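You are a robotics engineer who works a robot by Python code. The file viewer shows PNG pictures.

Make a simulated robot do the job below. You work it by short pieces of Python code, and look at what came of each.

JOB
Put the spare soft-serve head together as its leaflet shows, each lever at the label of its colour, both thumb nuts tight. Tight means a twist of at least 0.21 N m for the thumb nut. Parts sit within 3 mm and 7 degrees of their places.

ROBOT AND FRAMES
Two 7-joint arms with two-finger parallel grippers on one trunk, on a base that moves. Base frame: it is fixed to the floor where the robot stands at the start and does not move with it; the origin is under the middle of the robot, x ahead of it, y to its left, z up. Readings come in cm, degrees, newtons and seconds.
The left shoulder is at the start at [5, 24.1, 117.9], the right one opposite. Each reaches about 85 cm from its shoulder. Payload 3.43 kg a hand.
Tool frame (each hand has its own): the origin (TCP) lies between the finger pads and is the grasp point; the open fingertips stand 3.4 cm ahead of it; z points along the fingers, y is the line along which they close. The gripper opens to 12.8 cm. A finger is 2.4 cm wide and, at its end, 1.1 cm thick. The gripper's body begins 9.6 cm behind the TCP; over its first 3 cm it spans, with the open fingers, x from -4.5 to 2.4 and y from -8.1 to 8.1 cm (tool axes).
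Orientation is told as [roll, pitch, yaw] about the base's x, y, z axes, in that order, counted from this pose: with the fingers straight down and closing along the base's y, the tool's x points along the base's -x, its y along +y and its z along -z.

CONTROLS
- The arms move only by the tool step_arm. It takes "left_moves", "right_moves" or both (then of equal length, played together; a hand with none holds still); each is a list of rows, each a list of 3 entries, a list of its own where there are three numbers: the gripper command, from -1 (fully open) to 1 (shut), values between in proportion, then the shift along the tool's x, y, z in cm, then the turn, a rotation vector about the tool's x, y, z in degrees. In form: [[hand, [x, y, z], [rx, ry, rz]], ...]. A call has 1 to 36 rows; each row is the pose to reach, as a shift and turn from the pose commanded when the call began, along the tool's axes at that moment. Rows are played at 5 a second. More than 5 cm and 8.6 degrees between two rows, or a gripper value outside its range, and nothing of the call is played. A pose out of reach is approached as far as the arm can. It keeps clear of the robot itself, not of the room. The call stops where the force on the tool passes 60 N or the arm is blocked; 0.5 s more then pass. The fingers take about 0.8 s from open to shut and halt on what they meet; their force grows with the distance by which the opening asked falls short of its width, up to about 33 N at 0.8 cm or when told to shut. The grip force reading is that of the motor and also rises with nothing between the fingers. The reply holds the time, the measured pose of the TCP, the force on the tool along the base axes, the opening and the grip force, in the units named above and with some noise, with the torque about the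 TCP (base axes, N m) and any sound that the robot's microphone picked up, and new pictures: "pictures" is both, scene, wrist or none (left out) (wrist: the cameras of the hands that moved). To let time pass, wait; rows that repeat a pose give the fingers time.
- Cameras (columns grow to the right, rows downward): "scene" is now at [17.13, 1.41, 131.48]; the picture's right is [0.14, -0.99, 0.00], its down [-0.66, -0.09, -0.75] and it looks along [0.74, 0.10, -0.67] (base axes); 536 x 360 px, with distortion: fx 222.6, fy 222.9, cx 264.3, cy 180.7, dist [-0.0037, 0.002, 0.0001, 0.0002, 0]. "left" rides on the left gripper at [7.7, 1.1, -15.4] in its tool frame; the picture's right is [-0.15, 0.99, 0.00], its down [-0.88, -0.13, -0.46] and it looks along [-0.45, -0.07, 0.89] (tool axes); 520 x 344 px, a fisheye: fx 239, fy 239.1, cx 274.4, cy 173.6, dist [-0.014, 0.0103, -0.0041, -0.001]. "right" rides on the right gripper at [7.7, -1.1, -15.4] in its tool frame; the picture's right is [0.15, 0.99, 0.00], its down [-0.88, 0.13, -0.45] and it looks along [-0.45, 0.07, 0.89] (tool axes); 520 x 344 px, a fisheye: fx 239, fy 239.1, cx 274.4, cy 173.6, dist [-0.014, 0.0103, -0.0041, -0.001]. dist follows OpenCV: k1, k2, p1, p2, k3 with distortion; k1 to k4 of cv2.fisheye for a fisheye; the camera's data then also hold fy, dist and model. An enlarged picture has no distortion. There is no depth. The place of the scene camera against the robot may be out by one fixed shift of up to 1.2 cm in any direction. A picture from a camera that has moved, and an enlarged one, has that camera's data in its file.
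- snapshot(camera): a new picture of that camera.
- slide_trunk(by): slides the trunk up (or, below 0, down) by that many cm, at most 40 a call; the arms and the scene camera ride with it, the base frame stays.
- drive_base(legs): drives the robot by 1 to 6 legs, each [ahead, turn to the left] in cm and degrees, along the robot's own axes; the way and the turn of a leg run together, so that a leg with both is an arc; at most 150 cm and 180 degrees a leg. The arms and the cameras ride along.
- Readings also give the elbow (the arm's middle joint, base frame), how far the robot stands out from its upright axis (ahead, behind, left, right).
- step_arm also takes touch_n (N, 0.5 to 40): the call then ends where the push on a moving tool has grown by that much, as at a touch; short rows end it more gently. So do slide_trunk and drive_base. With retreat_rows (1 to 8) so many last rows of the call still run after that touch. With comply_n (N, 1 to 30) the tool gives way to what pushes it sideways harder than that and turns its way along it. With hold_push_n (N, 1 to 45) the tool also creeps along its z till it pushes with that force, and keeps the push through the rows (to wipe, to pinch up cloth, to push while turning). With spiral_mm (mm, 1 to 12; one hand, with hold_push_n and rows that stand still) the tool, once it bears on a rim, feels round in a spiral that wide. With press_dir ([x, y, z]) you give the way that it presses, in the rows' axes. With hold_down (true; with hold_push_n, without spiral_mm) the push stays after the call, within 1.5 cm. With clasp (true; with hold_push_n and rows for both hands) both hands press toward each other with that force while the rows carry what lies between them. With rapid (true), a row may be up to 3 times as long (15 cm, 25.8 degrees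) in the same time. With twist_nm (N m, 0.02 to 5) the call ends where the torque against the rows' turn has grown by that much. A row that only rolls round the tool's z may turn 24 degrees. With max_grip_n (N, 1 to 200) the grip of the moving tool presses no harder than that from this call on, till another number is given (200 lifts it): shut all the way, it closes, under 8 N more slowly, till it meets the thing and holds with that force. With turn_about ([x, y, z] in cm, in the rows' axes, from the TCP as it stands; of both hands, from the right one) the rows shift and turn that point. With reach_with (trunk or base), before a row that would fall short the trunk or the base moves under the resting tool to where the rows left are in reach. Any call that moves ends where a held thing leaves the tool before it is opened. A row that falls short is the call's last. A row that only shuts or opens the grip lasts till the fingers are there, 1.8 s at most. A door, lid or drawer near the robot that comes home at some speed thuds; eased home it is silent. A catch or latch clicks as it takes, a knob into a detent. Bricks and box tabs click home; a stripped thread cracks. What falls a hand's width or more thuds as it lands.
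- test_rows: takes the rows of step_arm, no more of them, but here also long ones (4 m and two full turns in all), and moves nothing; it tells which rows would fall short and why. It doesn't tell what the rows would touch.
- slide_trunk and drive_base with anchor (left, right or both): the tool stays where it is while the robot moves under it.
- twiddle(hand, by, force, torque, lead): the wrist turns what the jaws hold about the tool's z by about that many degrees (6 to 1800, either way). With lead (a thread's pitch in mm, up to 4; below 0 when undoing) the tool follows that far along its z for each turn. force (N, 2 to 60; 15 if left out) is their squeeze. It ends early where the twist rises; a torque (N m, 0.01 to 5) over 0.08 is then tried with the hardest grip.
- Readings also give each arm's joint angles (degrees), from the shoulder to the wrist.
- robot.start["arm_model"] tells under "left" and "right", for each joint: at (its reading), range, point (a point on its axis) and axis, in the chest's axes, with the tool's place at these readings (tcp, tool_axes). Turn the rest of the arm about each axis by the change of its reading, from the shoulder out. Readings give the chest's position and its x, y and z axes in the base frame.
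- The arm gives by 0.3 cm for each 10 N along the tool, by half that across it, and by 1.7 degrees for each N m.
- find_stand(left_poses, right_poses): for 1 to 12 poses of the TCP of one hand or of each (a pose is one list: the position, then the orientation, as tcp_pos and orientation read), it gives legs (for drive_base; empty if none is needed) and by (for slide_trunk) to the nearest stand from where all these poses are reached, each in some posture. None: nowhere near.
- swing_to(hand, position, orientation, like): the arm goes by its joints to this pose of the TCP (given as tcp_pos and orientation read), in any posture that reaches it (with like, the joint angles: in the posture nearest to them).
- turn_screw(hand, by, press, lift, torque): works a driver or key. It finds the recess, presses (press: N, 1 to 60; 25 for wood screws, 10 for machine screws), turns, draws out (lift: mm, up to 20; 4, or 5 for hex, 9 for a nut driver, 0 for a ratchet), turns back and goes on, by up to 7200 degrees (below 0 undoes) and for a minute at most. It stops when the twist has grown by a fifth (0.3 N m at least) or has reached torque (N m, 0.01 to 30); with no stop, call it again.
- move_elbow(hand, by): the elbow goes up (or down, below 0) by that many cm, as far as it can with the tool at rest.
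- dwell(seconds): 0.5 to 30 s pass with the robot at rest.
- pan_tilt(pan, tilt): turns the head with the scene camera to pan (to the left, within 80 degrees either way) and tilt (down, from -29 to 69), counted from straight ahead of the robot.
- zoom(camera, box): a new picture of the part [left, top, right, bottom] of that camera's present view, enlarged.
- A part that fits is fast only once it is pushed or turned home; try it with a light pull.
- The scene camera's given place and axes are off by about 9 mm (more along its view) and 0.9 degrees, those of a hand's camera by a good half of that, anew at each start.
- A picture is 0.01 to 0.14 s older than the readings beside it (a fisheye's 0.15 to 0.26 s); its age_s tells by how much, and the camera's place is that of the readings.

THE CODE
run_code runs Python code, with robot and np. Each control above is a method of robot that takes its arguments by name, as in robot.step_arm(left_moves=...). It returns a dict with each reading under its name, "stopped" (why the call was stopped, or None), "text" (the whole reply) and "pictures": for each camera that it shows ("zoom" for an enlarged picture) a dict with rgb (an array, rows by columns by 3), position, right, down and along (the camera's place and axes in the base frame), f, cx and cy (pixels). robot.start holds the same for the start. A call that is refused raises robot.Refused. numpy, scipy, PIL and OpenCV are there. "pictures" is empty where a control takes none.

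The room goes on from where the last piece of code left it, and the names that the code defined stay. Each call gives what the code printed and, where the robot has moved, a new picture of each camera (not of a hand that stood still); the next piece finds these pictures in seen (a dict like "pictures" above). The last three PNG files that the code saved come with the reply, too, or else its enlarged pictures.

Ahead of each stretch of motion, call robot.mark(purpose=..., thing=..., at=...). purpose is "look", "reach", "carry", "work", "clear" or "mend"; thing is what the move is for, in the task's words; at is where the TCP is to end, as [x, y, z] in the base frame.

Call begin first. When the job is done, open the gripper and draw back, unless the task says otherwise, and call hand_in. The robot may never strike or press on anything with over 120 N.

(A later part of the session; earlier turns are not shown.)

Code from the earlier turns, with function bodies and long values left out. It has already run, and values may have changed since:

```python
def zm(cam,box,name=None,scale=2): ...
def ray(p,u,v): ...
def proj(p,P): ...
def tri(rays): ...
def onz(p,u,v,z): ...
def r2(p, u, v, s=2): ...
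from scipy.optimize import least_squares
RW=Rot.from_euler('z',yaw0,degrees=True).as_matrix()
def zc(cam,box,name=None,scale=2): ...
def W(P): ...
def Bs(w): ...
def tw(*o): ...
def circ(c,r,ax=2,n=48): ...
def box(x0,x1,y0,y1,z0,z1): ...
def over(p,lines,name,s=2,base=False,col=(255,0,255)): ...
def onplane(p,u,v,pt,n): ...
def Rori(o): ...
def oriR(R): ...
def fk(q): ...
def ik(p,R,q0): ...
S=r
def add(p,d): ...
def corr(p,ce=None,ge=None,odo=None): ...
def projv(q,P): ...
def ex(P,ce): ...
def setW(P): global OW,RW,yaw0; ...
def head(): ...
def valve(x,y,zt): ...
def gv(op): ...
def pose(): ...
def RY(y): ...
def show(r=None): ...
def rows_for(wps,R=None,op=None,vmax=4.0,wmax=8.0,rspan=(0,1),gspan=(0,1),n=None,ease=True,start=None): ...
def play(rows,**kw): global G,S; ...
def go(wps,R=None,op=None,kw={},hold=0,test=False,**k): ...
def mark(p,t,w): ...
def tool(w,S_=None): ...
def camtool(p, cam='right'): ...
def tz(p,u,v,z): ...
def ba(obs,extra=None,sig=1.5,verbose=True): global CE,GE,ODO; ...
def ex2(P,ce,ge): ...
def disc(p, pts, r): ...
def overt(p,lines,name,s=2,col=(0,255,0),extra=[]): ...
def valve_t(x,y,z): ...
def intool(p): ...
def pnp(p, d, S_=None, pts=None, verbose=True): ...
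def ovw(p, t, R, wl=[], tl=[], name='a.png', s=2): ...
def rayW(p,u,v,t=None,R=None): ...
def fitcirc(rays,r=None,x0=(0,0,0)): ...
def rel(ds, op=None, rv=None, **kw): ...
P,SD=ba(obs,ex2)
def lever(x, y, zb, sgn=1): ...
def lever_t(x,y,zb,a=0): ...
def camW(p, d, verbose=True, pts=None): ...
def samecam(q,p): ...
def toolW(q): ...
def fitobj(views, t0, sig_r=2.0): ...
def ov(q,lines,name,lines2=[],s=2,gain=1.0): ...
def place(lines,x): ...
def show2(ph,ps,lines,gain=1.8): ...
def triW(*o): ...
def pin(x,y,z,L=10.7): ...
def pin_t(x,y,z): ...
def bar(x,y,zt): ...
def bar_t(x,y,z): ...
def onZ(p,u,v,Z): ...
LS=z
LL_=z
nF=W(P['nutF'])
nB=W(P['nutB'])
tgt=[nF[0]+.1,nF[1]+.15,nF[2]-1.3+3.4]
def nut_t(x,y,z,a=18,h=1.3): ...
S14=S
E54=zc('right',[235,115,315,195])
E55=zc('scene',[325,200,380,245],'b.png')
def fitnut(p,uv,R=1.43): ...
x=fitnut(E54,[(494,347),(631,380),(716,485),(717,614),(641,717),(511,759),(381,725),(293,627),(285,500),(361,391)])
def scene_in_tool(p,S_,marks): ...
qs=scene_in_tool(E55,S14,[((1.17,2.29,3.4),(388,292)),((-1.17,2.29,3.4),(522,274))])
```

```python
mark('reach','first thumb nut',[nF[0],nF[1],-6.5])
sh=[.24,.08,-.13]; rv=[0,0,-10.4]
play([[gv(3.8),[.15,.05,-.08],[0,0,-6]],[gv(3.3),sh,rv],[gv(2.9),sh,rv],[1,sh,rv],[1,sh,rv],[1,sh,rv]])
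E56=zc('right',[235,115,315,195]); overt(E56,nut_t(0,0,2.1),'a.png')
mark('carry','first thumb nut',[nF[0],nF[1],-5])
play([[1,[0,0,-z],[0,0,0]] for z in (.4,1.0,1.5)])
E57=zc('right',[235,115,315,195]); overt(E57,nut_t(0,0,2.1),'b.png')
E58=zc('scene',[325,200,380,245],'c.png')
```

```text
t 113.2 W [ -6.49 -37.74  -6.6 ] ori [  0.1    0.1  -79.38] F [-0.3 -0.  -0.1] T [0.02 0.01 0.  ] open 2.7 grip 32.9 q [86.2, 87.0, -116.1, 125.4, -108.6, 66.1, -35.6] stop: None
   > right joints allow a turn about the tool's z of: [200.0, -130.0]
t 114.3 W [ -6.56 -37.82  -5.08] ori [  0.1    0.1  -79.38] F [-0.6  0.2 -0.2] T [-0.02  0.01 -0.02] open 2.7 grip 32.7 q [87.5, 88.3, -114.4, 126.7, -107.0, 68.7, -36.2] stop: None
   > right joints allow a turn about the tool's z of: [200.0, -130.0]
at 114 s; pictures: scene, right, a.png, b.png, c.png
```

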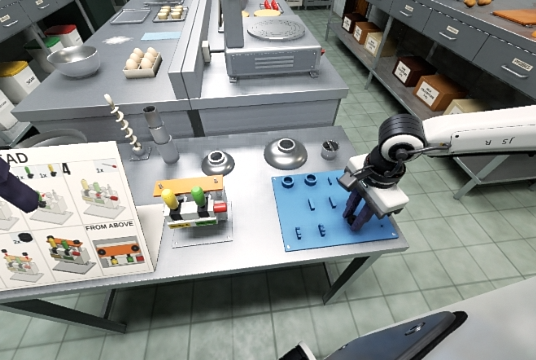

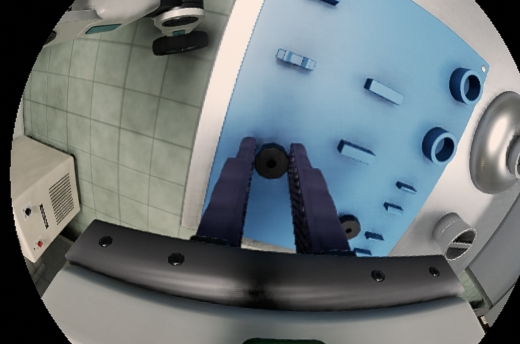

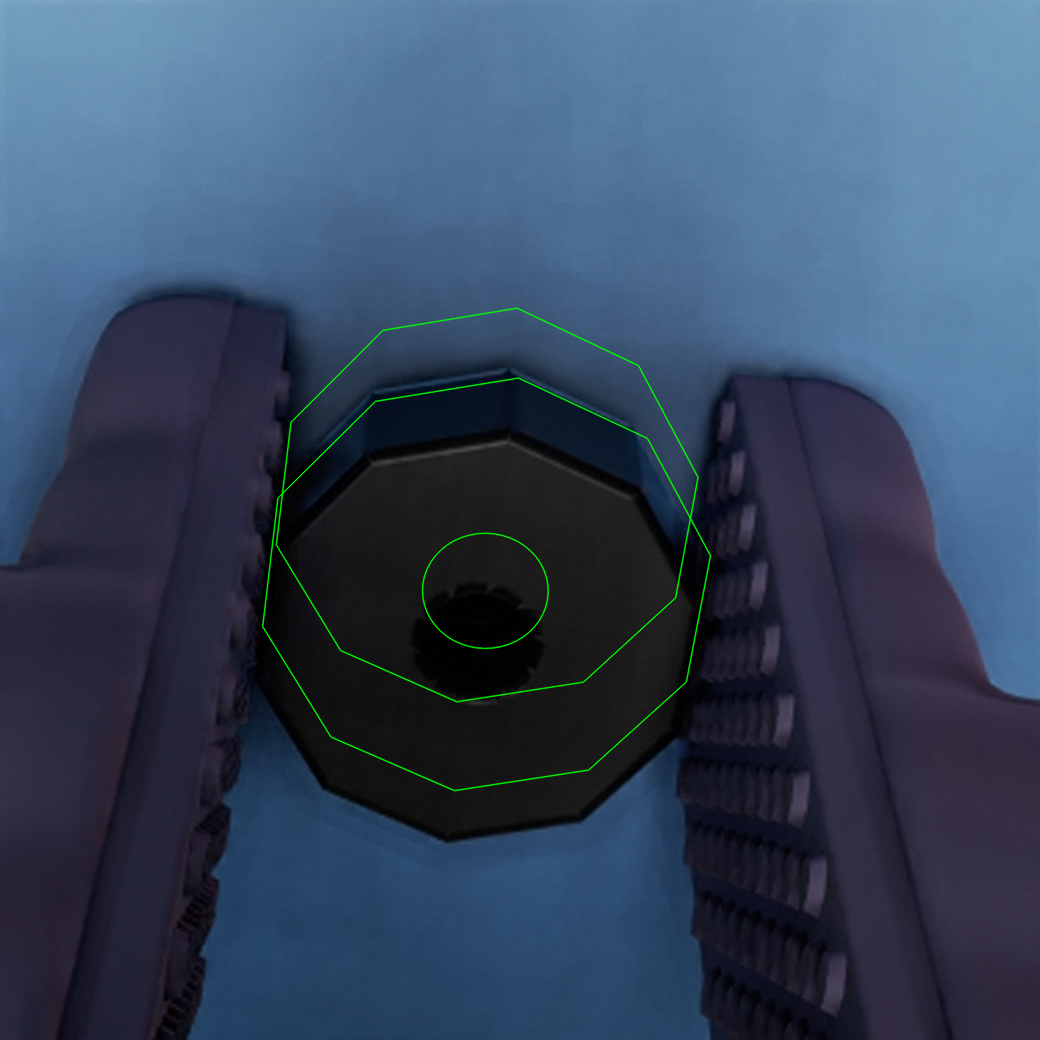

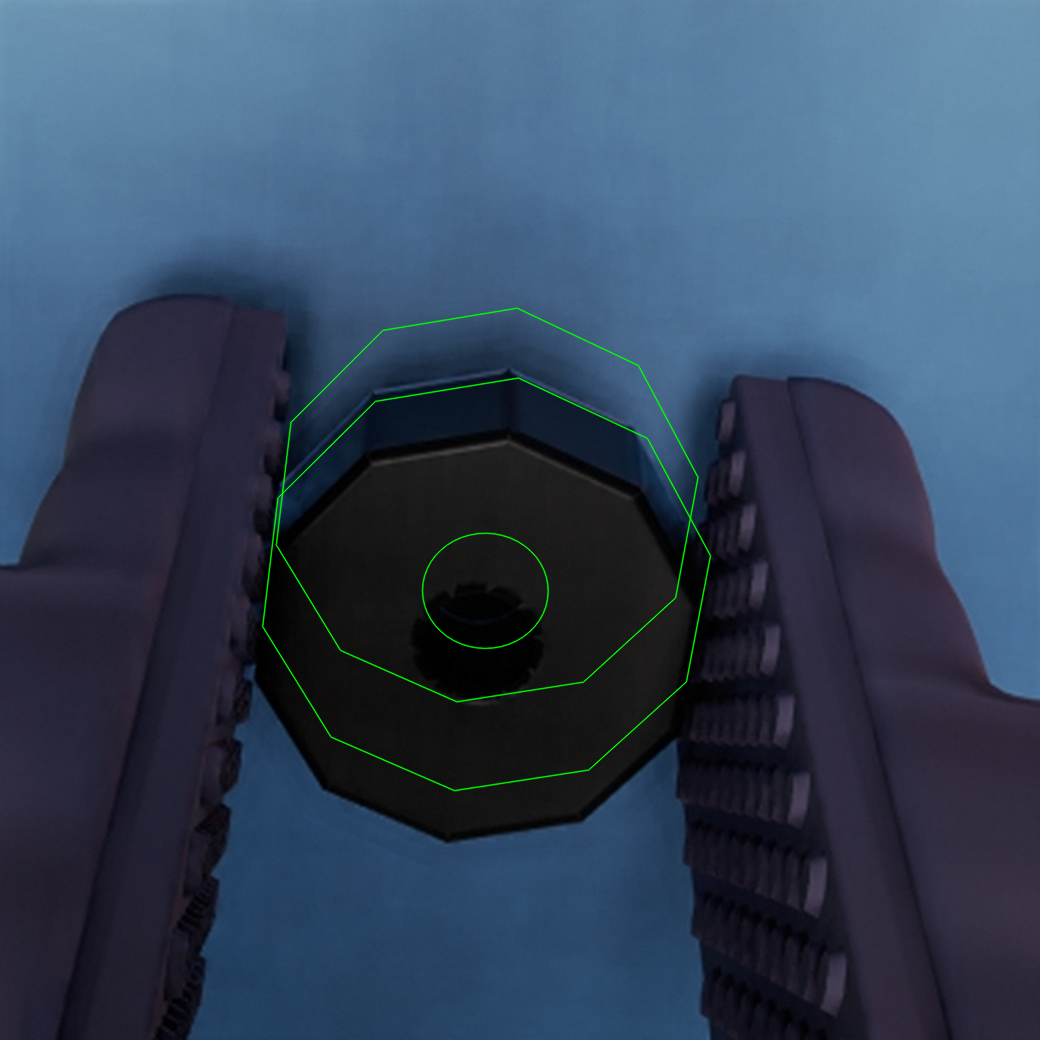

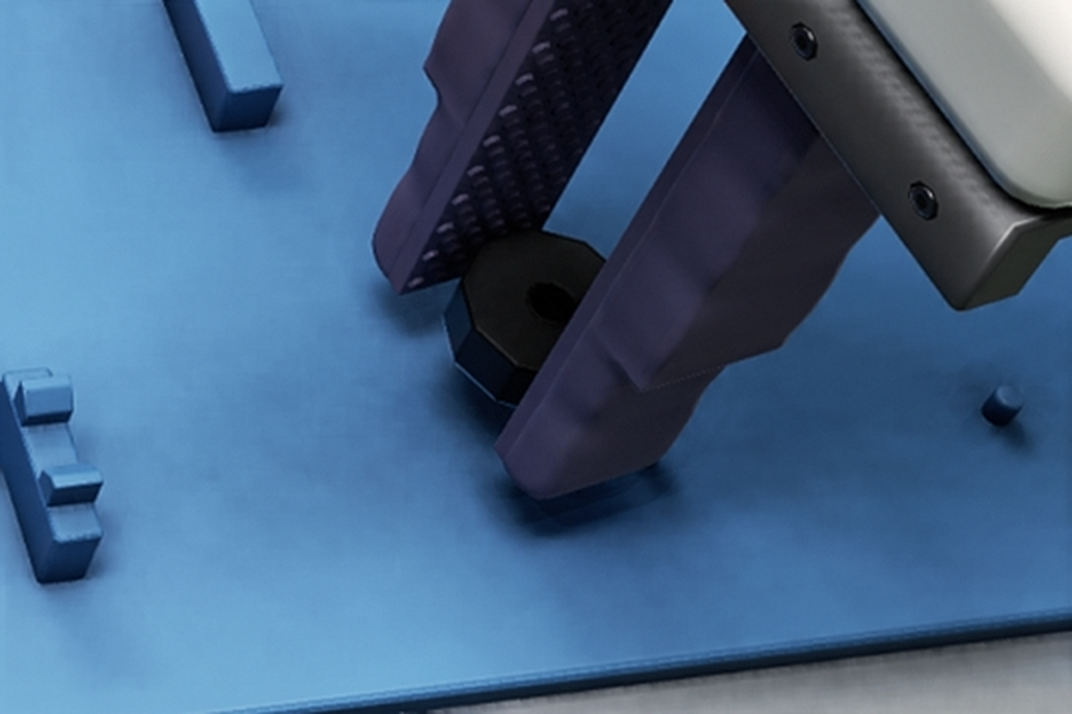

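```python
for z in (1.9,2.05,2.2): print(tz(E57,478,644,z).round(2))
nt=tz(E57,478,644,2.05)
Rn=RY(-90); off=RW.T@Rn@[nt[0],nt[1],0]
sL=W(P['studL']); sR=W(P['studR'])
tgt=[sL[0]-off[0]+.15,sL[1]-off[1]-.1,10.4]; print(tgt)
mark('carry','first thumb nut',tgt)
go([[-5.2,-34,1.0],[-1.0,-20,11],[.5,-7,13],[.3,3,12.8],tgt],Rn,vmax=3.6)
S15=S; E59=zc('right',[215,60,335,200]); E60=zc('scene',[145,165,240,235]); show2(E59,E60,[],gain=1.4)
```

```text
[-0.27 -0.    1.9 ]
[-0.34  0.01  2.05]
[-0.41  0.01  2.2 ]
[np.float64(0.11592286803106303), np.float64(6.077275770245363), 10.4]
t 118.7 W [ 0.3   5.97 10.53] ori [ -0.2    0.1  -90.08] F [ 0.8 -0.2 -0.9] T [-0.02  0.03  0.  ] open 2.7 grip 32.8 q [98.3, 5.0, -97.1, 64.5, -79.6, 87.9, -8.5] stop: None
   > right joints allow a turn about the tool's z of: [180.0, -160.0]
at 119 s; pictures: scene, right, a.png, b.png
```

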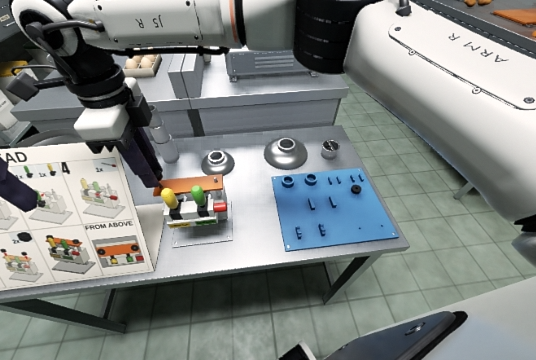

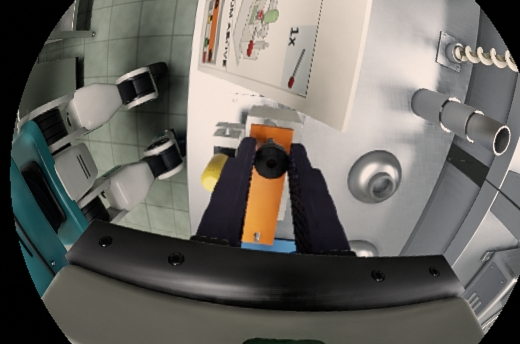

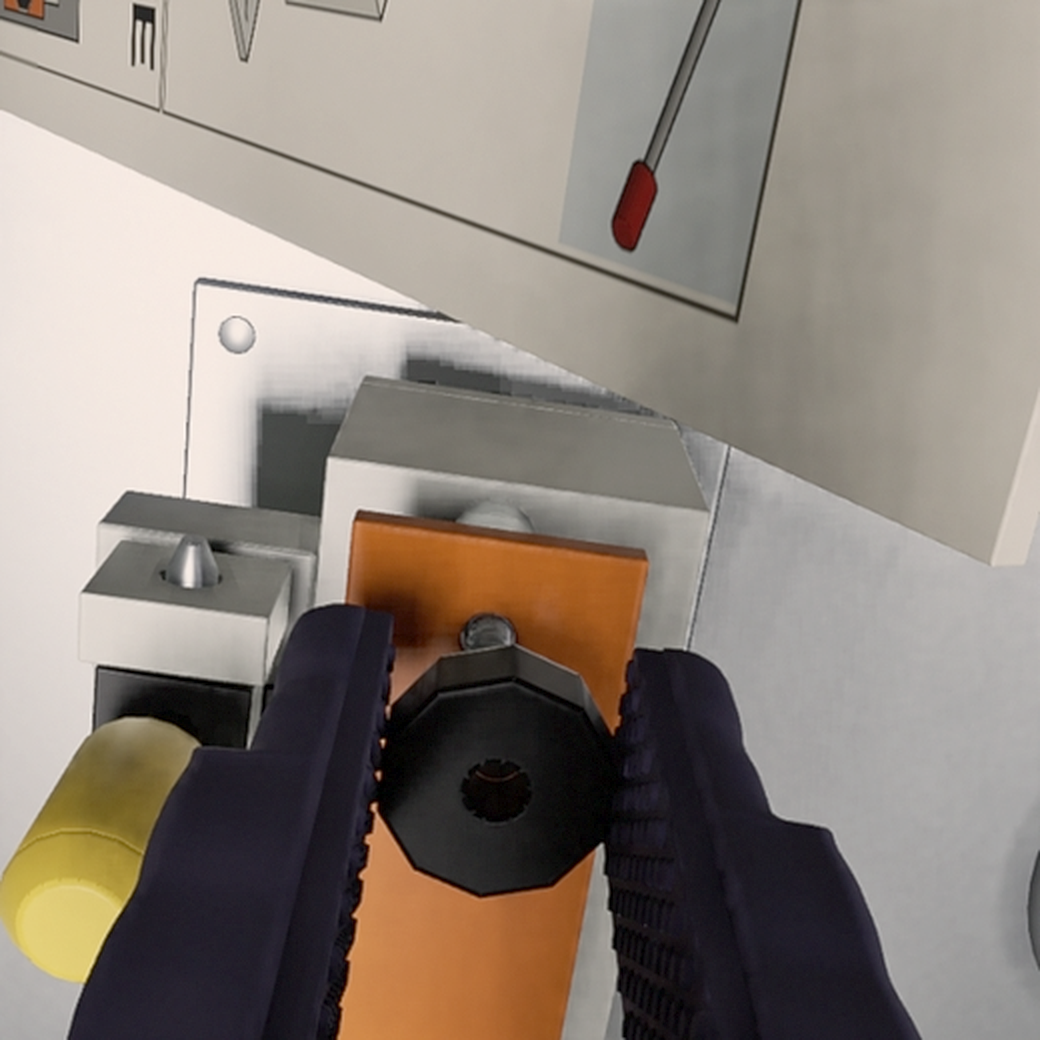

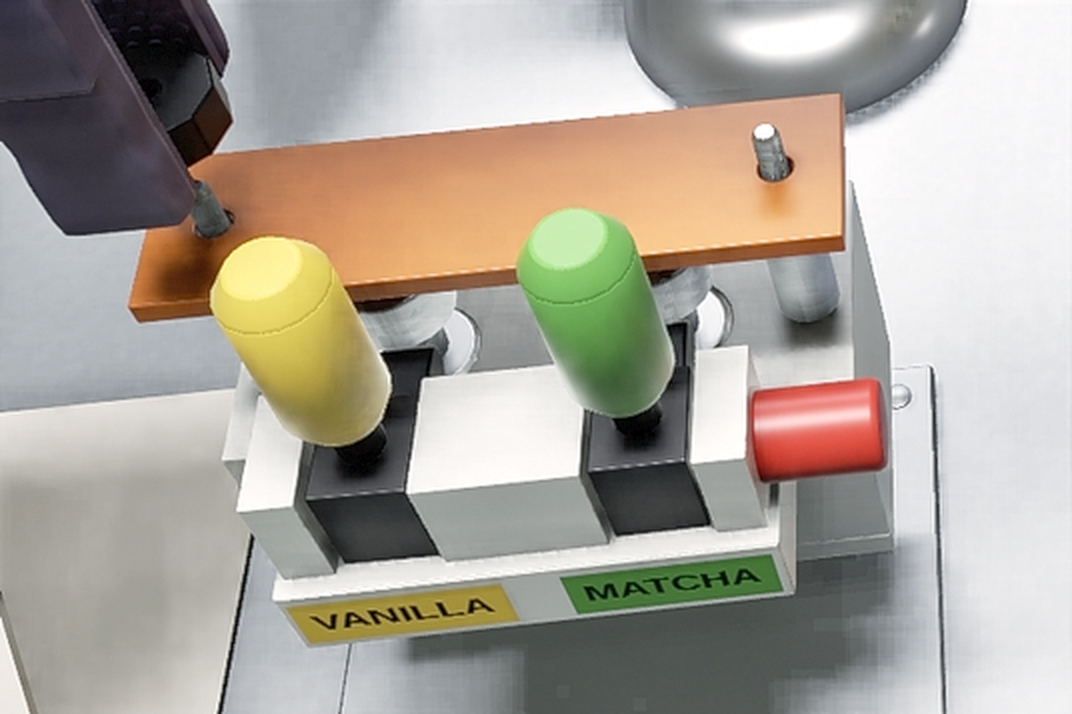

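```python
qh=camW(E59,dict(bsFL=(236,334),bodyFL=(327,457),bodyBL=(710,511),lFLt=(81,594),lBLt=(268,618),lFRt=(79,659),lBRt=(262,683)))
qs=camW(E60,dict(midFLt=(406,494),midFRt=(580,477),midBLt=(422,379),midFRb=(609,542),midFLb=(443,560),rFRt=(747,458),rFLt=(691,463),rBRt=(747,346),lFLt=(237,512),lFRt=(294,507),lFRb=(335,572),bodyBR=(851,181),bsBR=(899,395),studR=(765,132)))
t,R=toolW(qh); print(t.round(2),oriR(R).round(2),'nut top',(t+R@nt).round(2))
E61=zc('scene',[140,165,180,200]); q2=samecam(qs,E61)
nl=[np.array(L)@R.T+t for L in nut_t(*nt,h=1.15)]
st=[circ([sL[0],sL[1],5.87],.2),circ([sL[0],sL[1],4.55],.3)]
ov(q2,st,'b.png',nl,gain=2); ov(qh,st,'a.png',nl,gain=1.5)
```

```text
right dx [-0.1  -0.32  0.23 -0.05 -0.03 -0.03] res [1.0, 1.0, 1.0, 2.0, 0.0, 1.0, 1.0]
scene dx [ 0.09 -0.05 -0.02  0.02  0.04  0.03] res [2.0, 2.0, 1.0, 1.0, 3.0, 2.0, 1.0, 1.0, 1.0, 2.0, 1.0, 1.0, 2.0, 1.0]
[ 0.18  5.77 10.75] [ -0.25  -0.14 -90.17] nut top [0.18 5.42 8.7 ]
at 119 s; pictures: b.png, a.png
```

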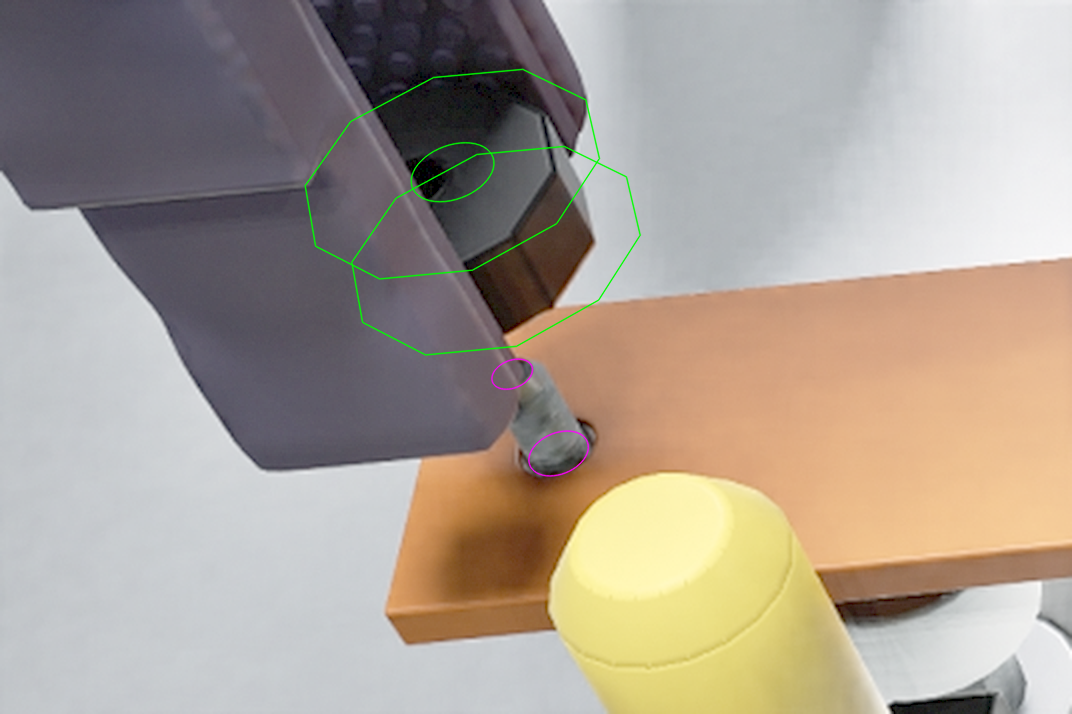

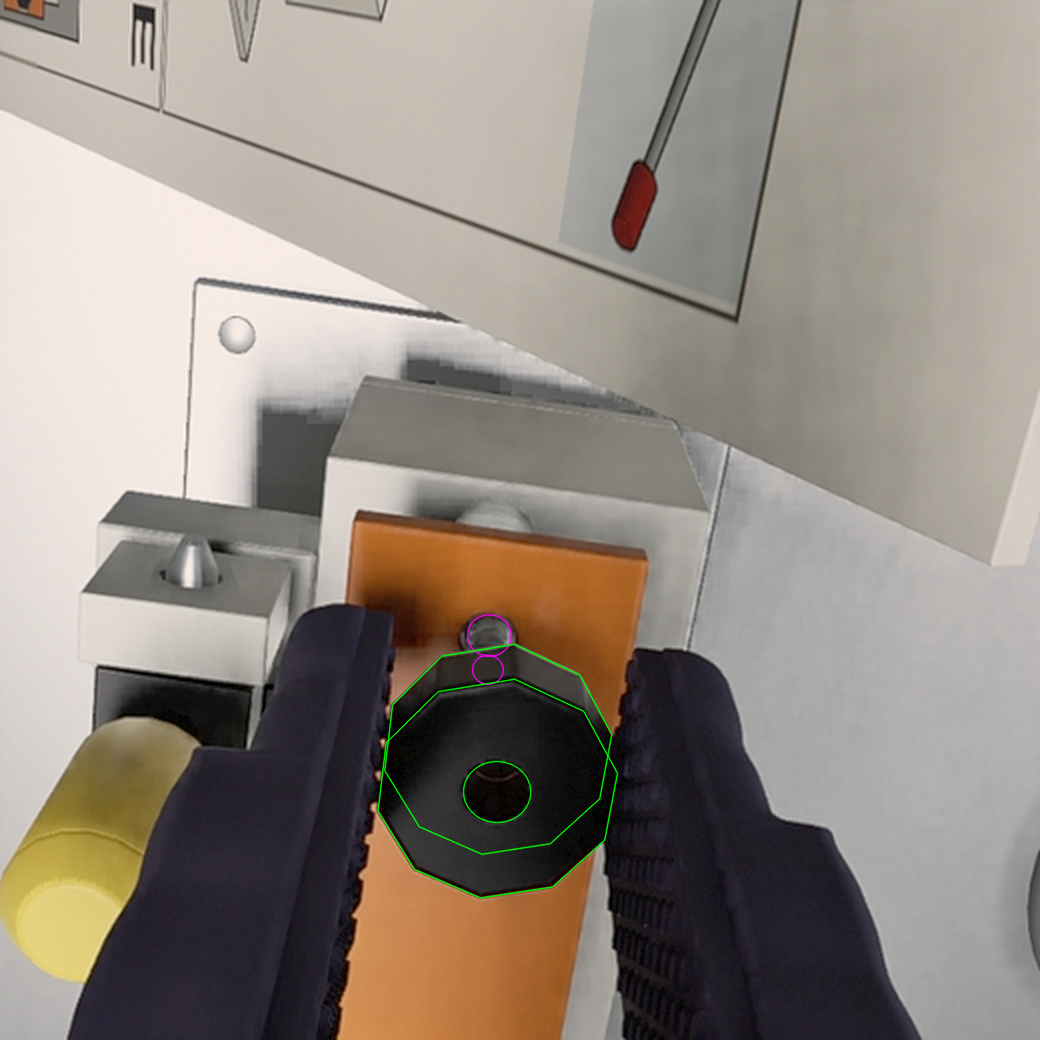

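```python
E62=zc('right',[215,100,335,250]); E63=zc('scene',[140,165,180,200])
print(E62['position'],E59['position'],E63['position'],E60['position'])
ov(samecam(qh,E62),st+[circ([sR[0],sR[1],5.87],.2)],'a.png',nl,gain=1.5); ov(samecam(qs,E63),st,'b.png',[],gain=2)
E64=zc('left',[140,150,200,200],'c.png')
```

```text
[ 58.22  43.88 112.89] [ 58.22  43.88 112.89] [ 32.9   10.74 129.86] [ 32.9   10.74 129.86]
at 119 s; pictures: a.png, b.png, c.png
```

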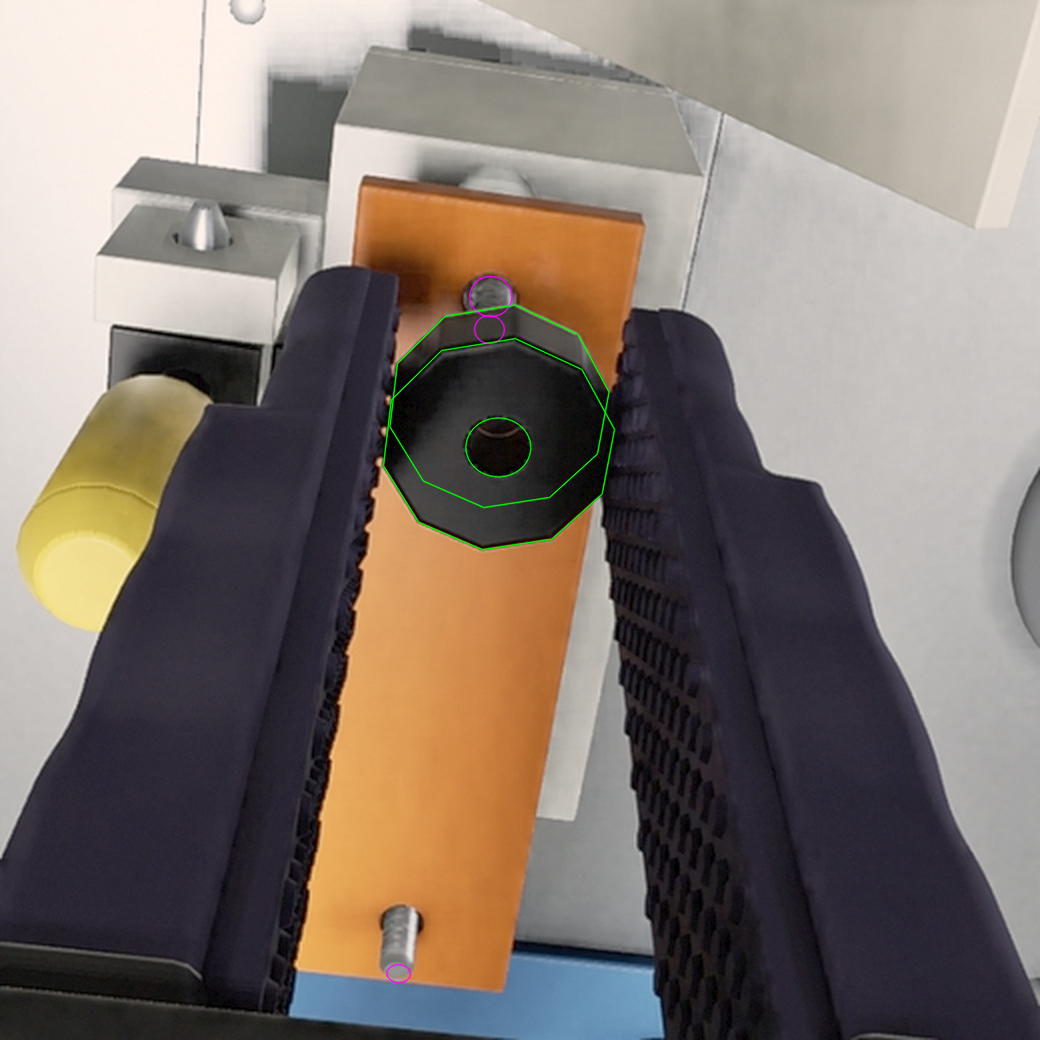

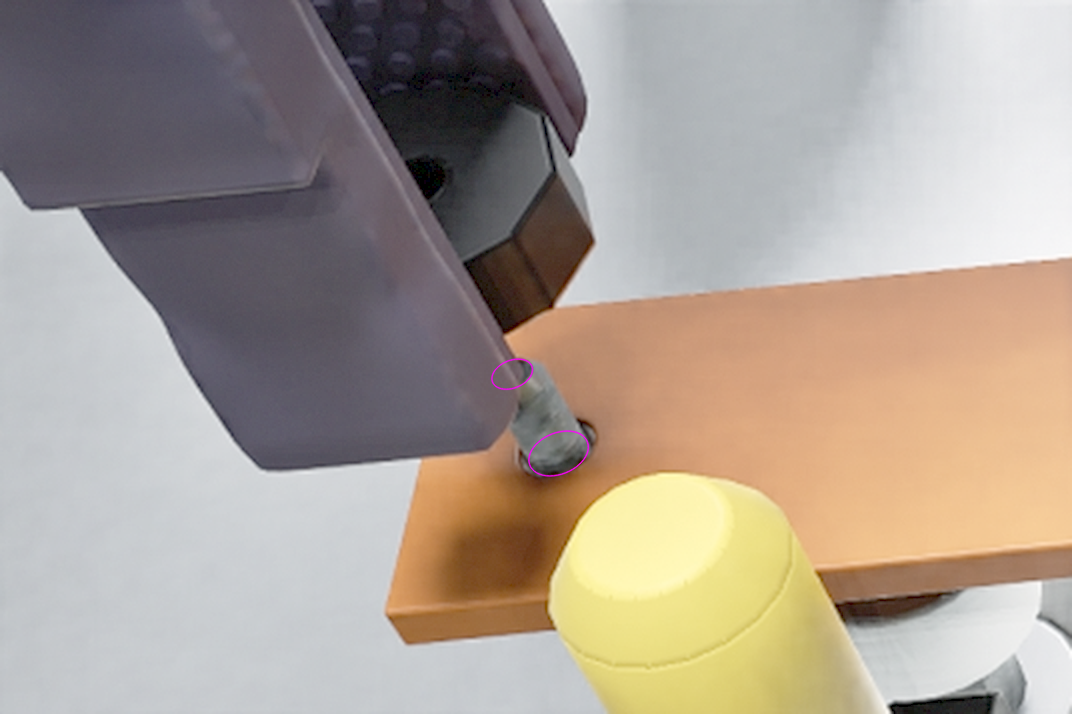

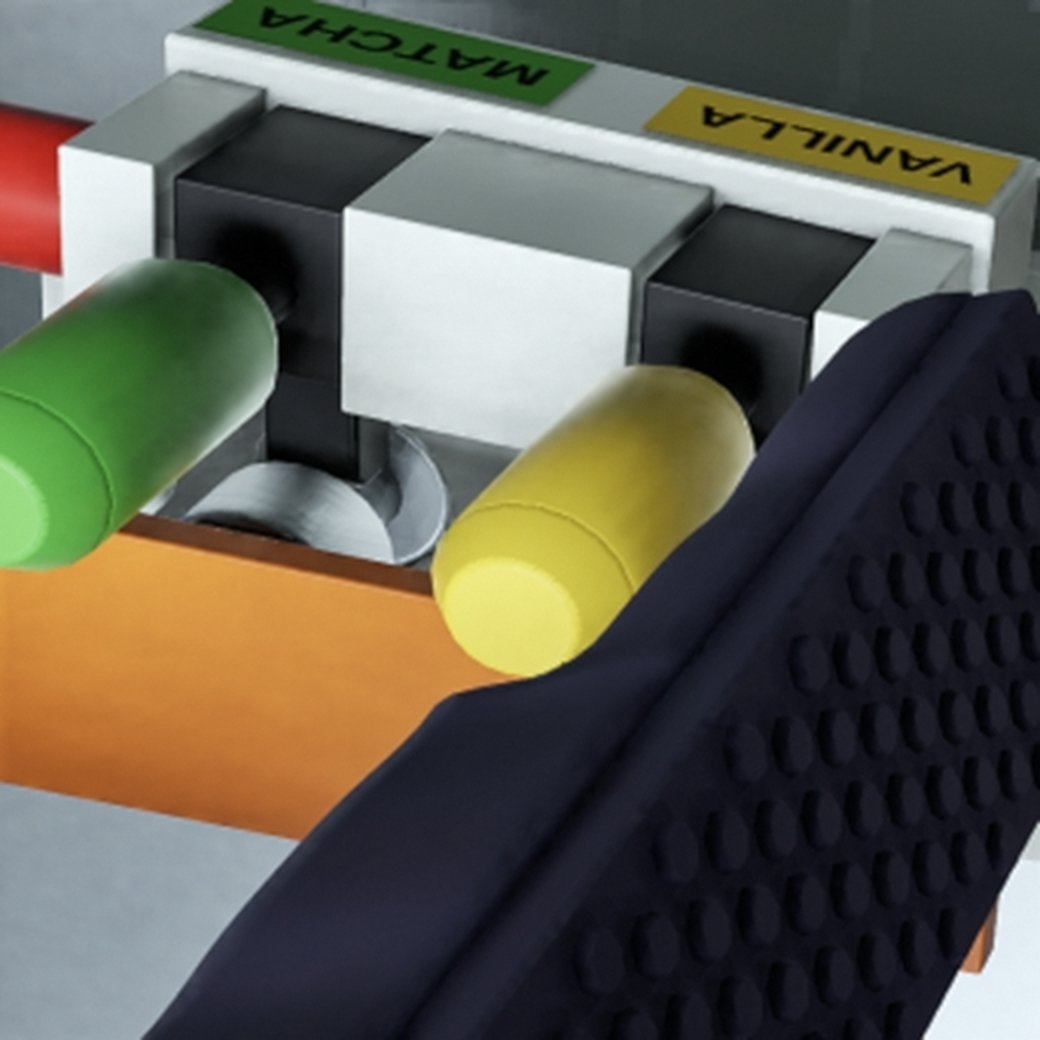

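```python
h=samecam(qh,E62); s2=samecam(qs,E63)
for a_,b_ in (((484,548),(556,170)),((552,537),(545,113)),((418,520),(516,236))):
    print(triW((h,*a_),(s2,*b_)))
    for q,uv in ((h,a_),(s2,b_)):
        o,d=r2(q,*uv); print('   ',[(o+d*(z-o[2])/d[2]).round(2).tolist() for z in (8.4,8.7,9.0)])
print(h['position'],s2['position'])
for k in ('E61','E63','E60'): p=globals()[k]; print(k,p['f'],p['cx'],p['cy'],p['rgb'].shape,p['age_s'])
for k in ('E59','E62'): p=globals()[k]; print(k,p['f'],p['cx'],p['cy'],p['rgb'].shape,p['age_s'])
```

```text
(array([0.07, 4.25, 8.88]), [0.16, 0.16])
    [[0.21, 3.87, 8.4], [0.2, 4.03, 8.7], [0.18, 4.19, 9.0]]
    [[0.36, 4.56, 8.4], [0.07, 4.41, 8.7], [-0.22, 4.26, 9.0]]
(array([0.88, 4.51, 8.86]), [0.15, 0.15])
    [[1.04, 4.14, 8.4], [1.01, 4.3, 8.7], [0.98, 4.46, 9.0]]
    [[1.17, 4.81, 8.4], [0.87, 4.65, 8.7], [0.57, 4.49, 9.0]]
(array([-0.76,  4.5 ,  8.86]), [0.15, 0.15])
    [[-0.66, 4.14, 8.4], [-0.66, 4.3, 8.7], [-0.66, 4.46, 9.0]]
    [[-0.48, 4.81, 8.4], [-0.76, 4.65, 8.7], [-1.05, 4.49, 9.0]]
[-0.72717696 13.31892881 25.74234368] [-32.05958933 -12.7104887   41.98590715]
E61 2270.0 1332.8 160.3 (357, 536, 3) 0.112
E63 2270.0 1332.8 160.3 (357, 536, 3) 0.112
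E60 1136.4 634.8 80.2 (357, 536, 3) 0.112
E59 809.7 257.4 428.1 (520, 520, 3) 0.216
E62 781.4 257.7 254.7 (520, 520, 3) 0.216
at 119 s; pictures: none, as the robot has not moved
```

```python
S=robot.dwell(seconds=0.5); show()
E62=zc('right',[215,100,335,250]); E63=zc('scene',[140,165,180,200])
print(E62['position'],E62['age_s'])
ov(samecam(qh,E62),st+[circ([sR[0],sR[1],5.87],.2)],'a.png',nl,gain=1.5); ov(samecam(qs,E63),st,'b.png',[],gain=2)
```

```text
t 119.2 W [ 0.31  5.92 10.55] ori [ -0.2    0.1  -90.08] F [ 0.  -0.3  0.5] T [-0.01  0.    0.  ] open 2.7 grip 32.9 q [98.3, 5.1, -97.1, 64.6, -79.6, 87.9, -8.4] stop: None
[ 58.32  43.82 113.03] 0.192
at 119 s; pictures: scene, a.png, b.png
```

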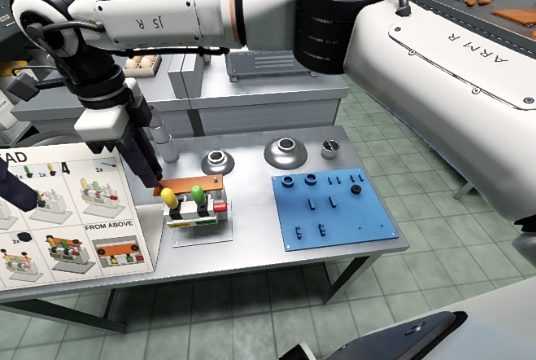

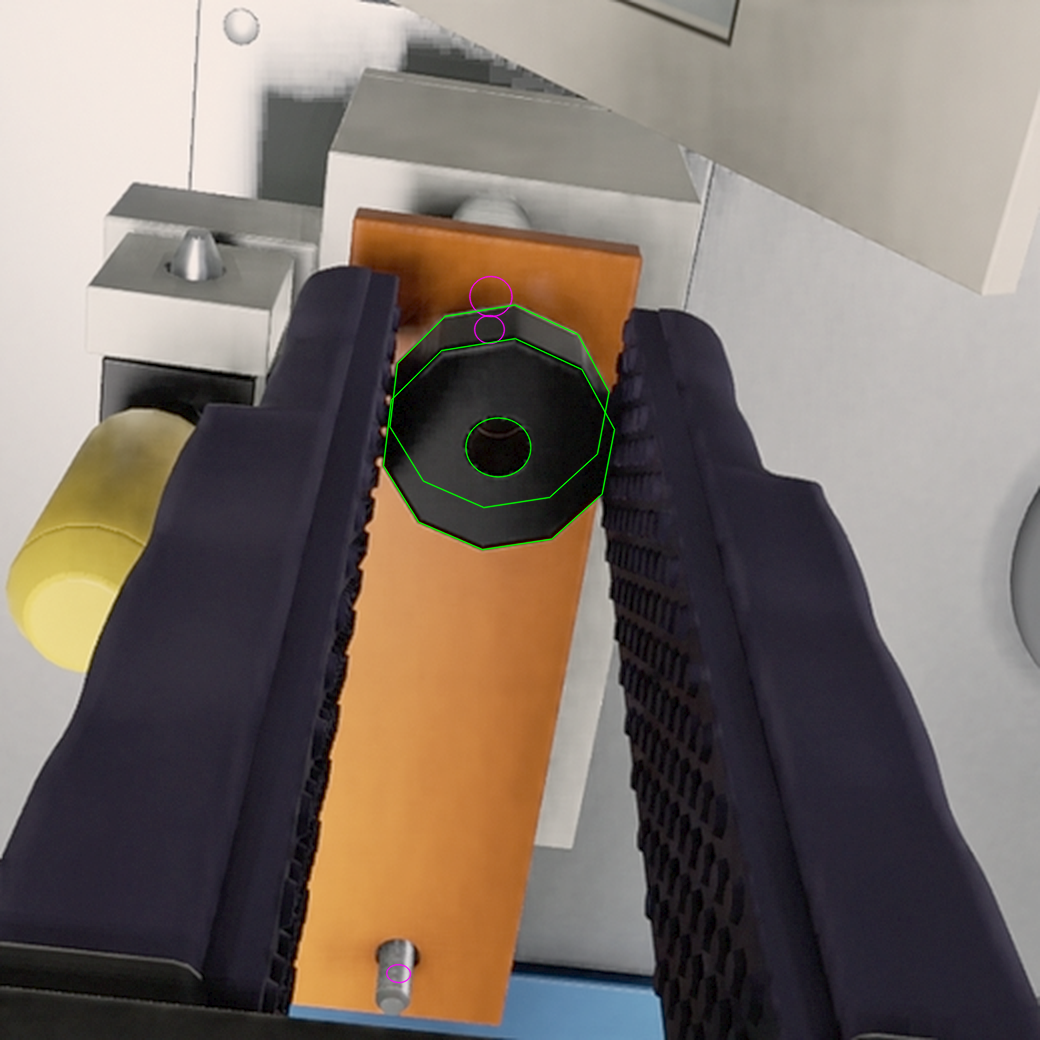

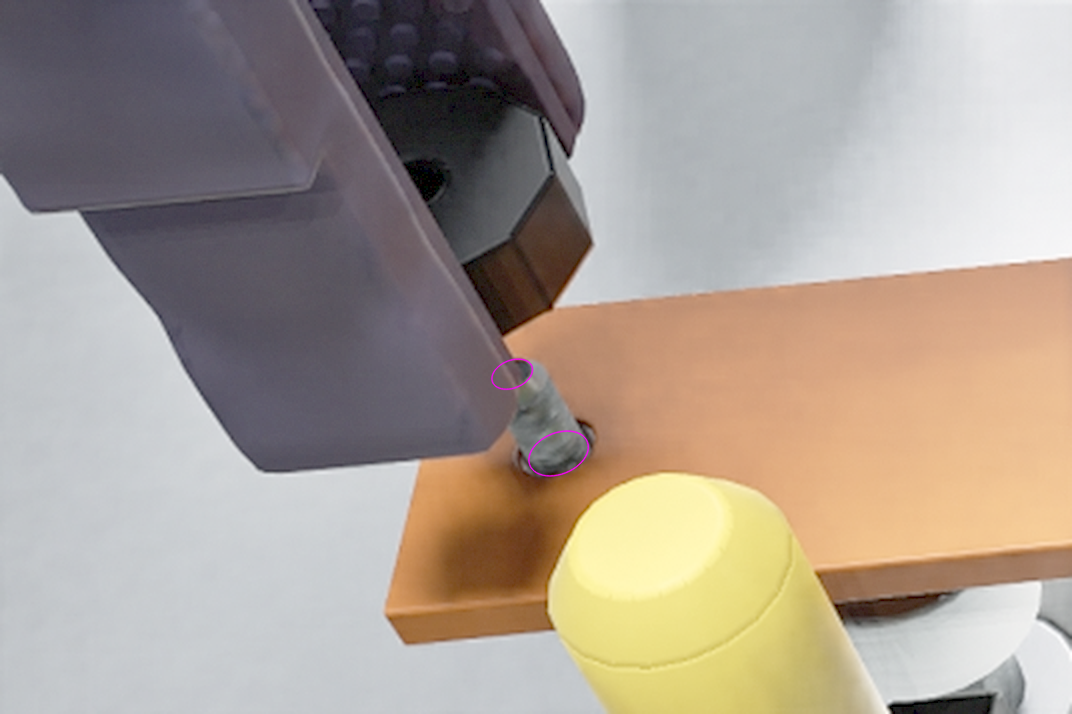

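```python
qh=camW(E62,dict(bsFL=(241,26),bodyFL=(329,150),bodyBL=(701,203),lFLt=(89,286),lBLt=(271,310),lFRt=(87,351),lBRt=(265,374),studR=(393,1003),bodyBR=(572,849)))
t,R=toolW(qh); print(t.round(2),oriR(R).round(2),'nut top',(t+R@nt).round(2))
s2=samecam(qs,E63)
for a_,b_ in (((484,548),(554,172)),((552,537),(543,115)),((418,520),(514,238))): print(triW((qh,*a_),(s2,*b_)))
vt=lambda k,dz=0:(1.42*np.sin(np.radians(k)),1.42*np.cos(np.radians(k)),dz)
x=fitobj([(qh,[((0,-1.42,0),(484,548)),((.835,-1.15,0),(552,537)),((-.835,-1.15,0),(418,520)),((0,0,0),(498,447)),((0,1.42,0),(514,342))]),(s2,[((0,-1.42,0),(554,172)),((.835,-1.15,0),(543,115)),((-.835,-1.15,0),(514,238))])],[0,5.8,8.5],sig_r=.3)
print(sL,'in tool',(R.T@(x[:3]-t)).round(2))
```

```text
right dx [-0.16  0.05 -0.23 -0.03 -0.04 -0.04] res [1.0, 1.0, 2.0, 1.0, 1.0, 1.0, 2.0, 2.0, 2.0]
[ 0.2   6.11 10.4 ] [-2.30e-01  5.00e-02 -9.02e+01] nut top [0.2  5.77 8.35]
(array([0.2 , 4.5 , 8.55]), [0.01, 0.01])
(array([1.01, 4.75, 8.54]), [0.0, 0.0])
(array([-0.64,  4.75,  8.54]), [0.0, 0.0])
obj [0.18 5.89 8.56 0.14 0.03 0.02] res [2.0, 1.0, 2.0, 2.0, 9.0, 3.0, 2.0, 0.0]
[-0.02854521  5.83476739  5.86938768] in tool [-0.22 -0.01  1.84]
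at 119 s; pictures: none, as the robot has not moved
```

```python
mark('carry','first thumb nut',[.1,5.9,9.0])
dx,dy=-.2,-.06
rel([[dx*.7,dy*.7,-.2],[dx,dy,-.5]]+[[dx,dy,-z] for z in (.75,.95,1.12,1.28,1.44,1.6,1.76,1.92,2.08,2.24)],touch_n=3)
S=robot.dwell(seconds=0.5); show()
E62=zc('right',[215,100,335,250]); E63=zc('scene',[140,165,180,200]); show2(E62,E63,[],gain=1.7)
```

```text
t 122.0 W [0.21 5.98 8.72] ori [ -0.2    0.1  -90.08] F [0.5 1.1 0.6] T [-0.04  0.09  0.01] open 2.7 grip 33.4 q [96.6, 5.3, -98.0, 65.5, -80.7, 86.1, -7.8] stop: stopped in row 12 (right hand): the force on the tool changed by as much as was asked; the commanded pose now lies on the row's line, as far along as the tool got
   > right joints allow a turn about the tool's z of: [180.0, -160.0]
   > stopped in row 12 (right hand): the force on the tool changed by as much as was asked; the commanded pose now lies on the row's line, as far along as the tool got
t 122.5 W [0.21 5.98 8.72] ori [ -0.1   -0.1  -90.18] F [ 0.4  0.3 -0.3] T [ 0.03  0.24 -0.03] open 2.7 grip 32.5 q [96.7, 5.3, -98.0, 65.7, -80.8, 86.1, -7.7] stop: None
at 123 s; pictures: scene, right, a.png, b.png
```

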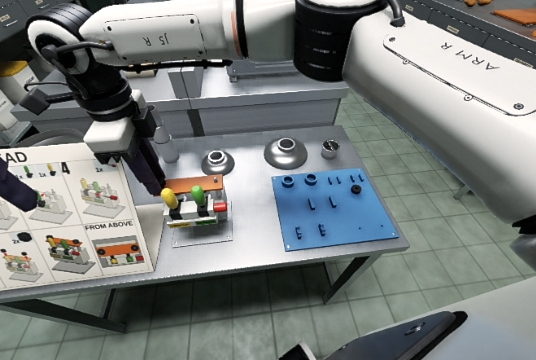

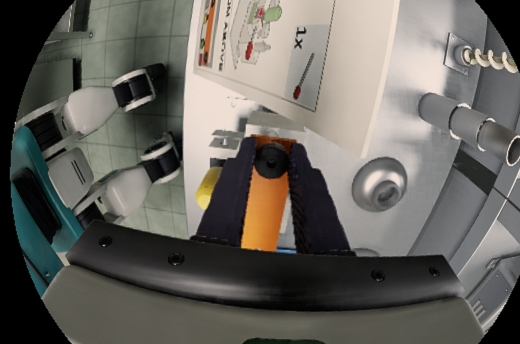

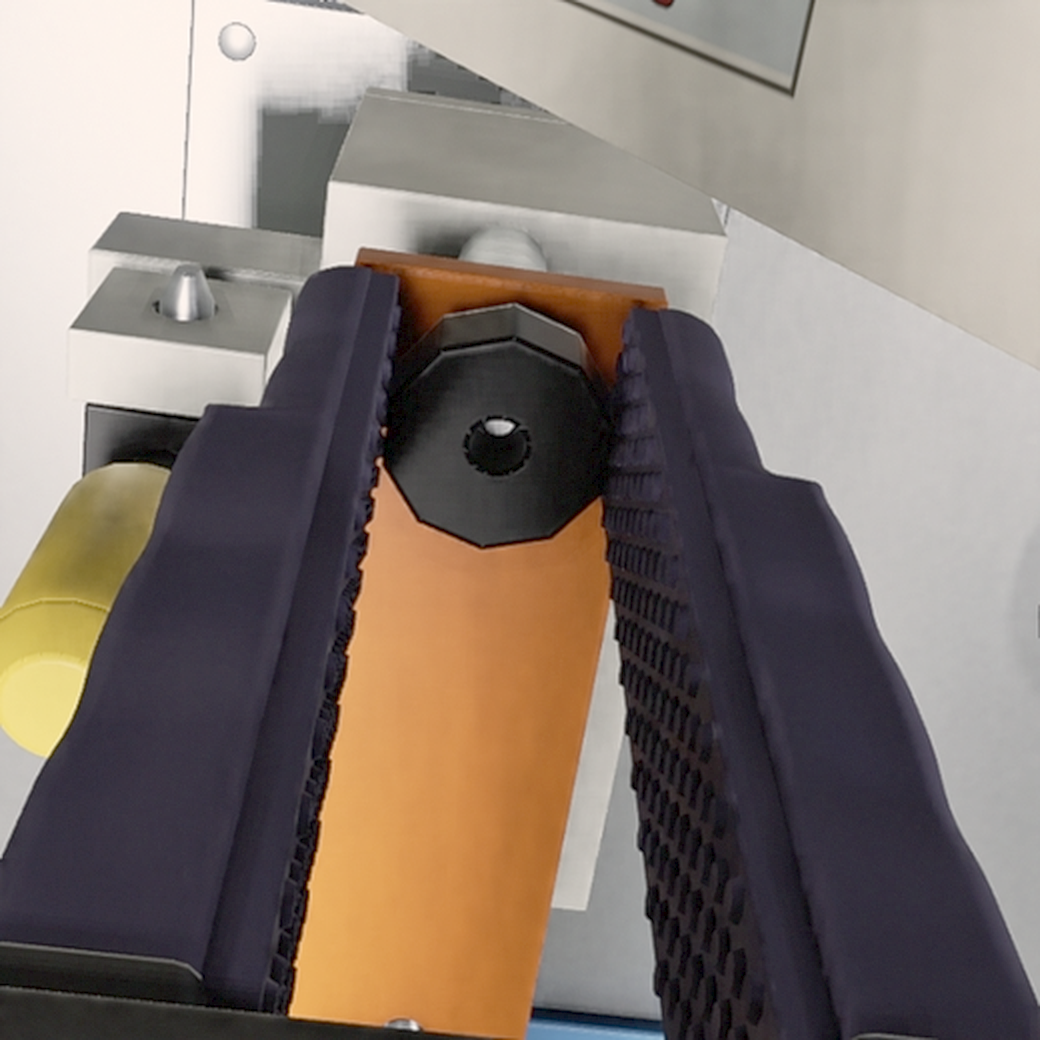

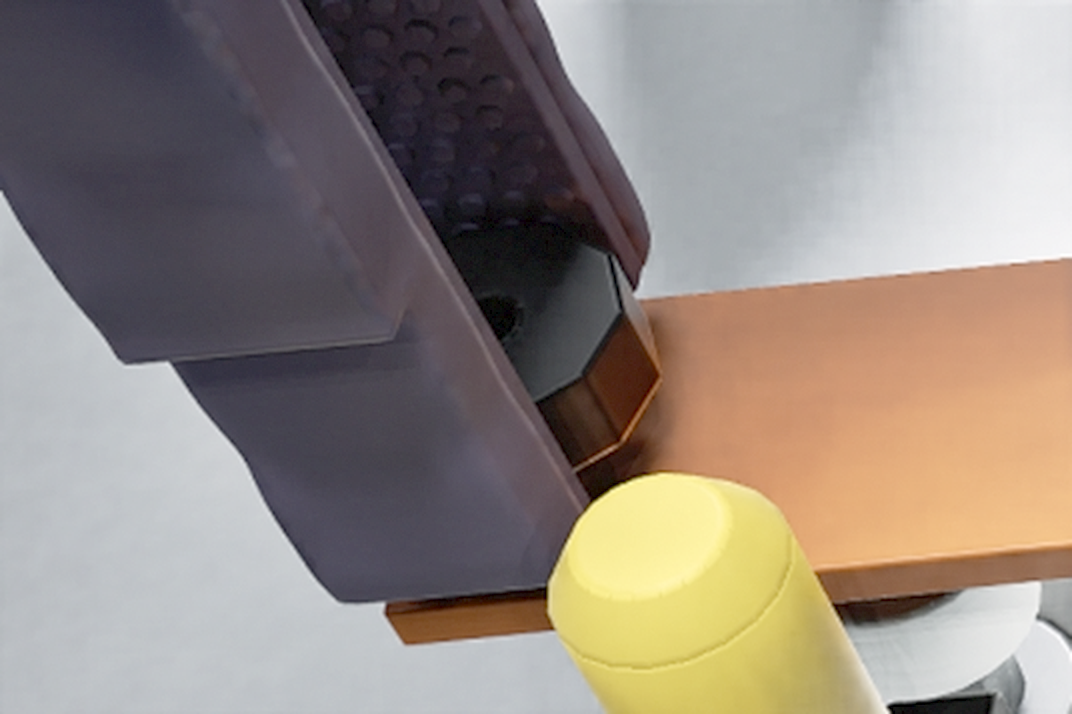

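```python
mark('work','first thumb nut',[.15,5.72,8.6])
play([[gv(3.4),[0,0,0],[0,0,0]],[gv(3.4),[0,0,0],[0,0,0]],[gv(3.4),[-.12,0,0],[0,0,0]],[gv(3.4),[-.26,0,0],[0,0,0]]])
S=robot.twiddle(hand='right',by=540,force=15,torque=0.3,lead=1.5); show()
S=robot.dwell(seconds=0.5); show()
E62=zc('right',[215,100,335,250]); E63=zc('scene',[140,165,180,200]); show2(E62,E63,[],gain=1.7)
```

```text
t 124.0 W [0.12 5.6  8.61] ori [ -0.1   -0.1  -90.18] F [ 0.2 -0.4  0.7] T [ 0.03  0.02 -0.02] open 3.38 grip 0.1 q [96.7, 5.9, -98.0, 66.6, -80.9, 86.0, -7.3] stop: None
   > right joints allow a turn about the tool's z of: [180.0, -160.0]
t 161.2 W [0.25 5.66 8.53] ori [  0.2    0.2  -90.58] F [ 0.8  0.2 -0.4] T [ 0.02 -0.    0.01] open 4.22 grip 0.0 q [93.7, 6.6, -93.1, 67.3, -85.8, 88.6, -6.2] stop: None
   > fingers rolled: 540.0
   > strokes: 5
t 161.7 W [0.25 5.66 8.53] ori [  0.2    0.2  -90.58] F [-0.2 -0.8 -0.6] T [ 0.01 -0.02  0.  ] open 4.22 grip 0.1 q [93.7, 6.6, -93.1, 67.3, -85.8, 88.6, -6.2] stop: None
at 162 s; pictures: scene, right, a.png, b.png
```

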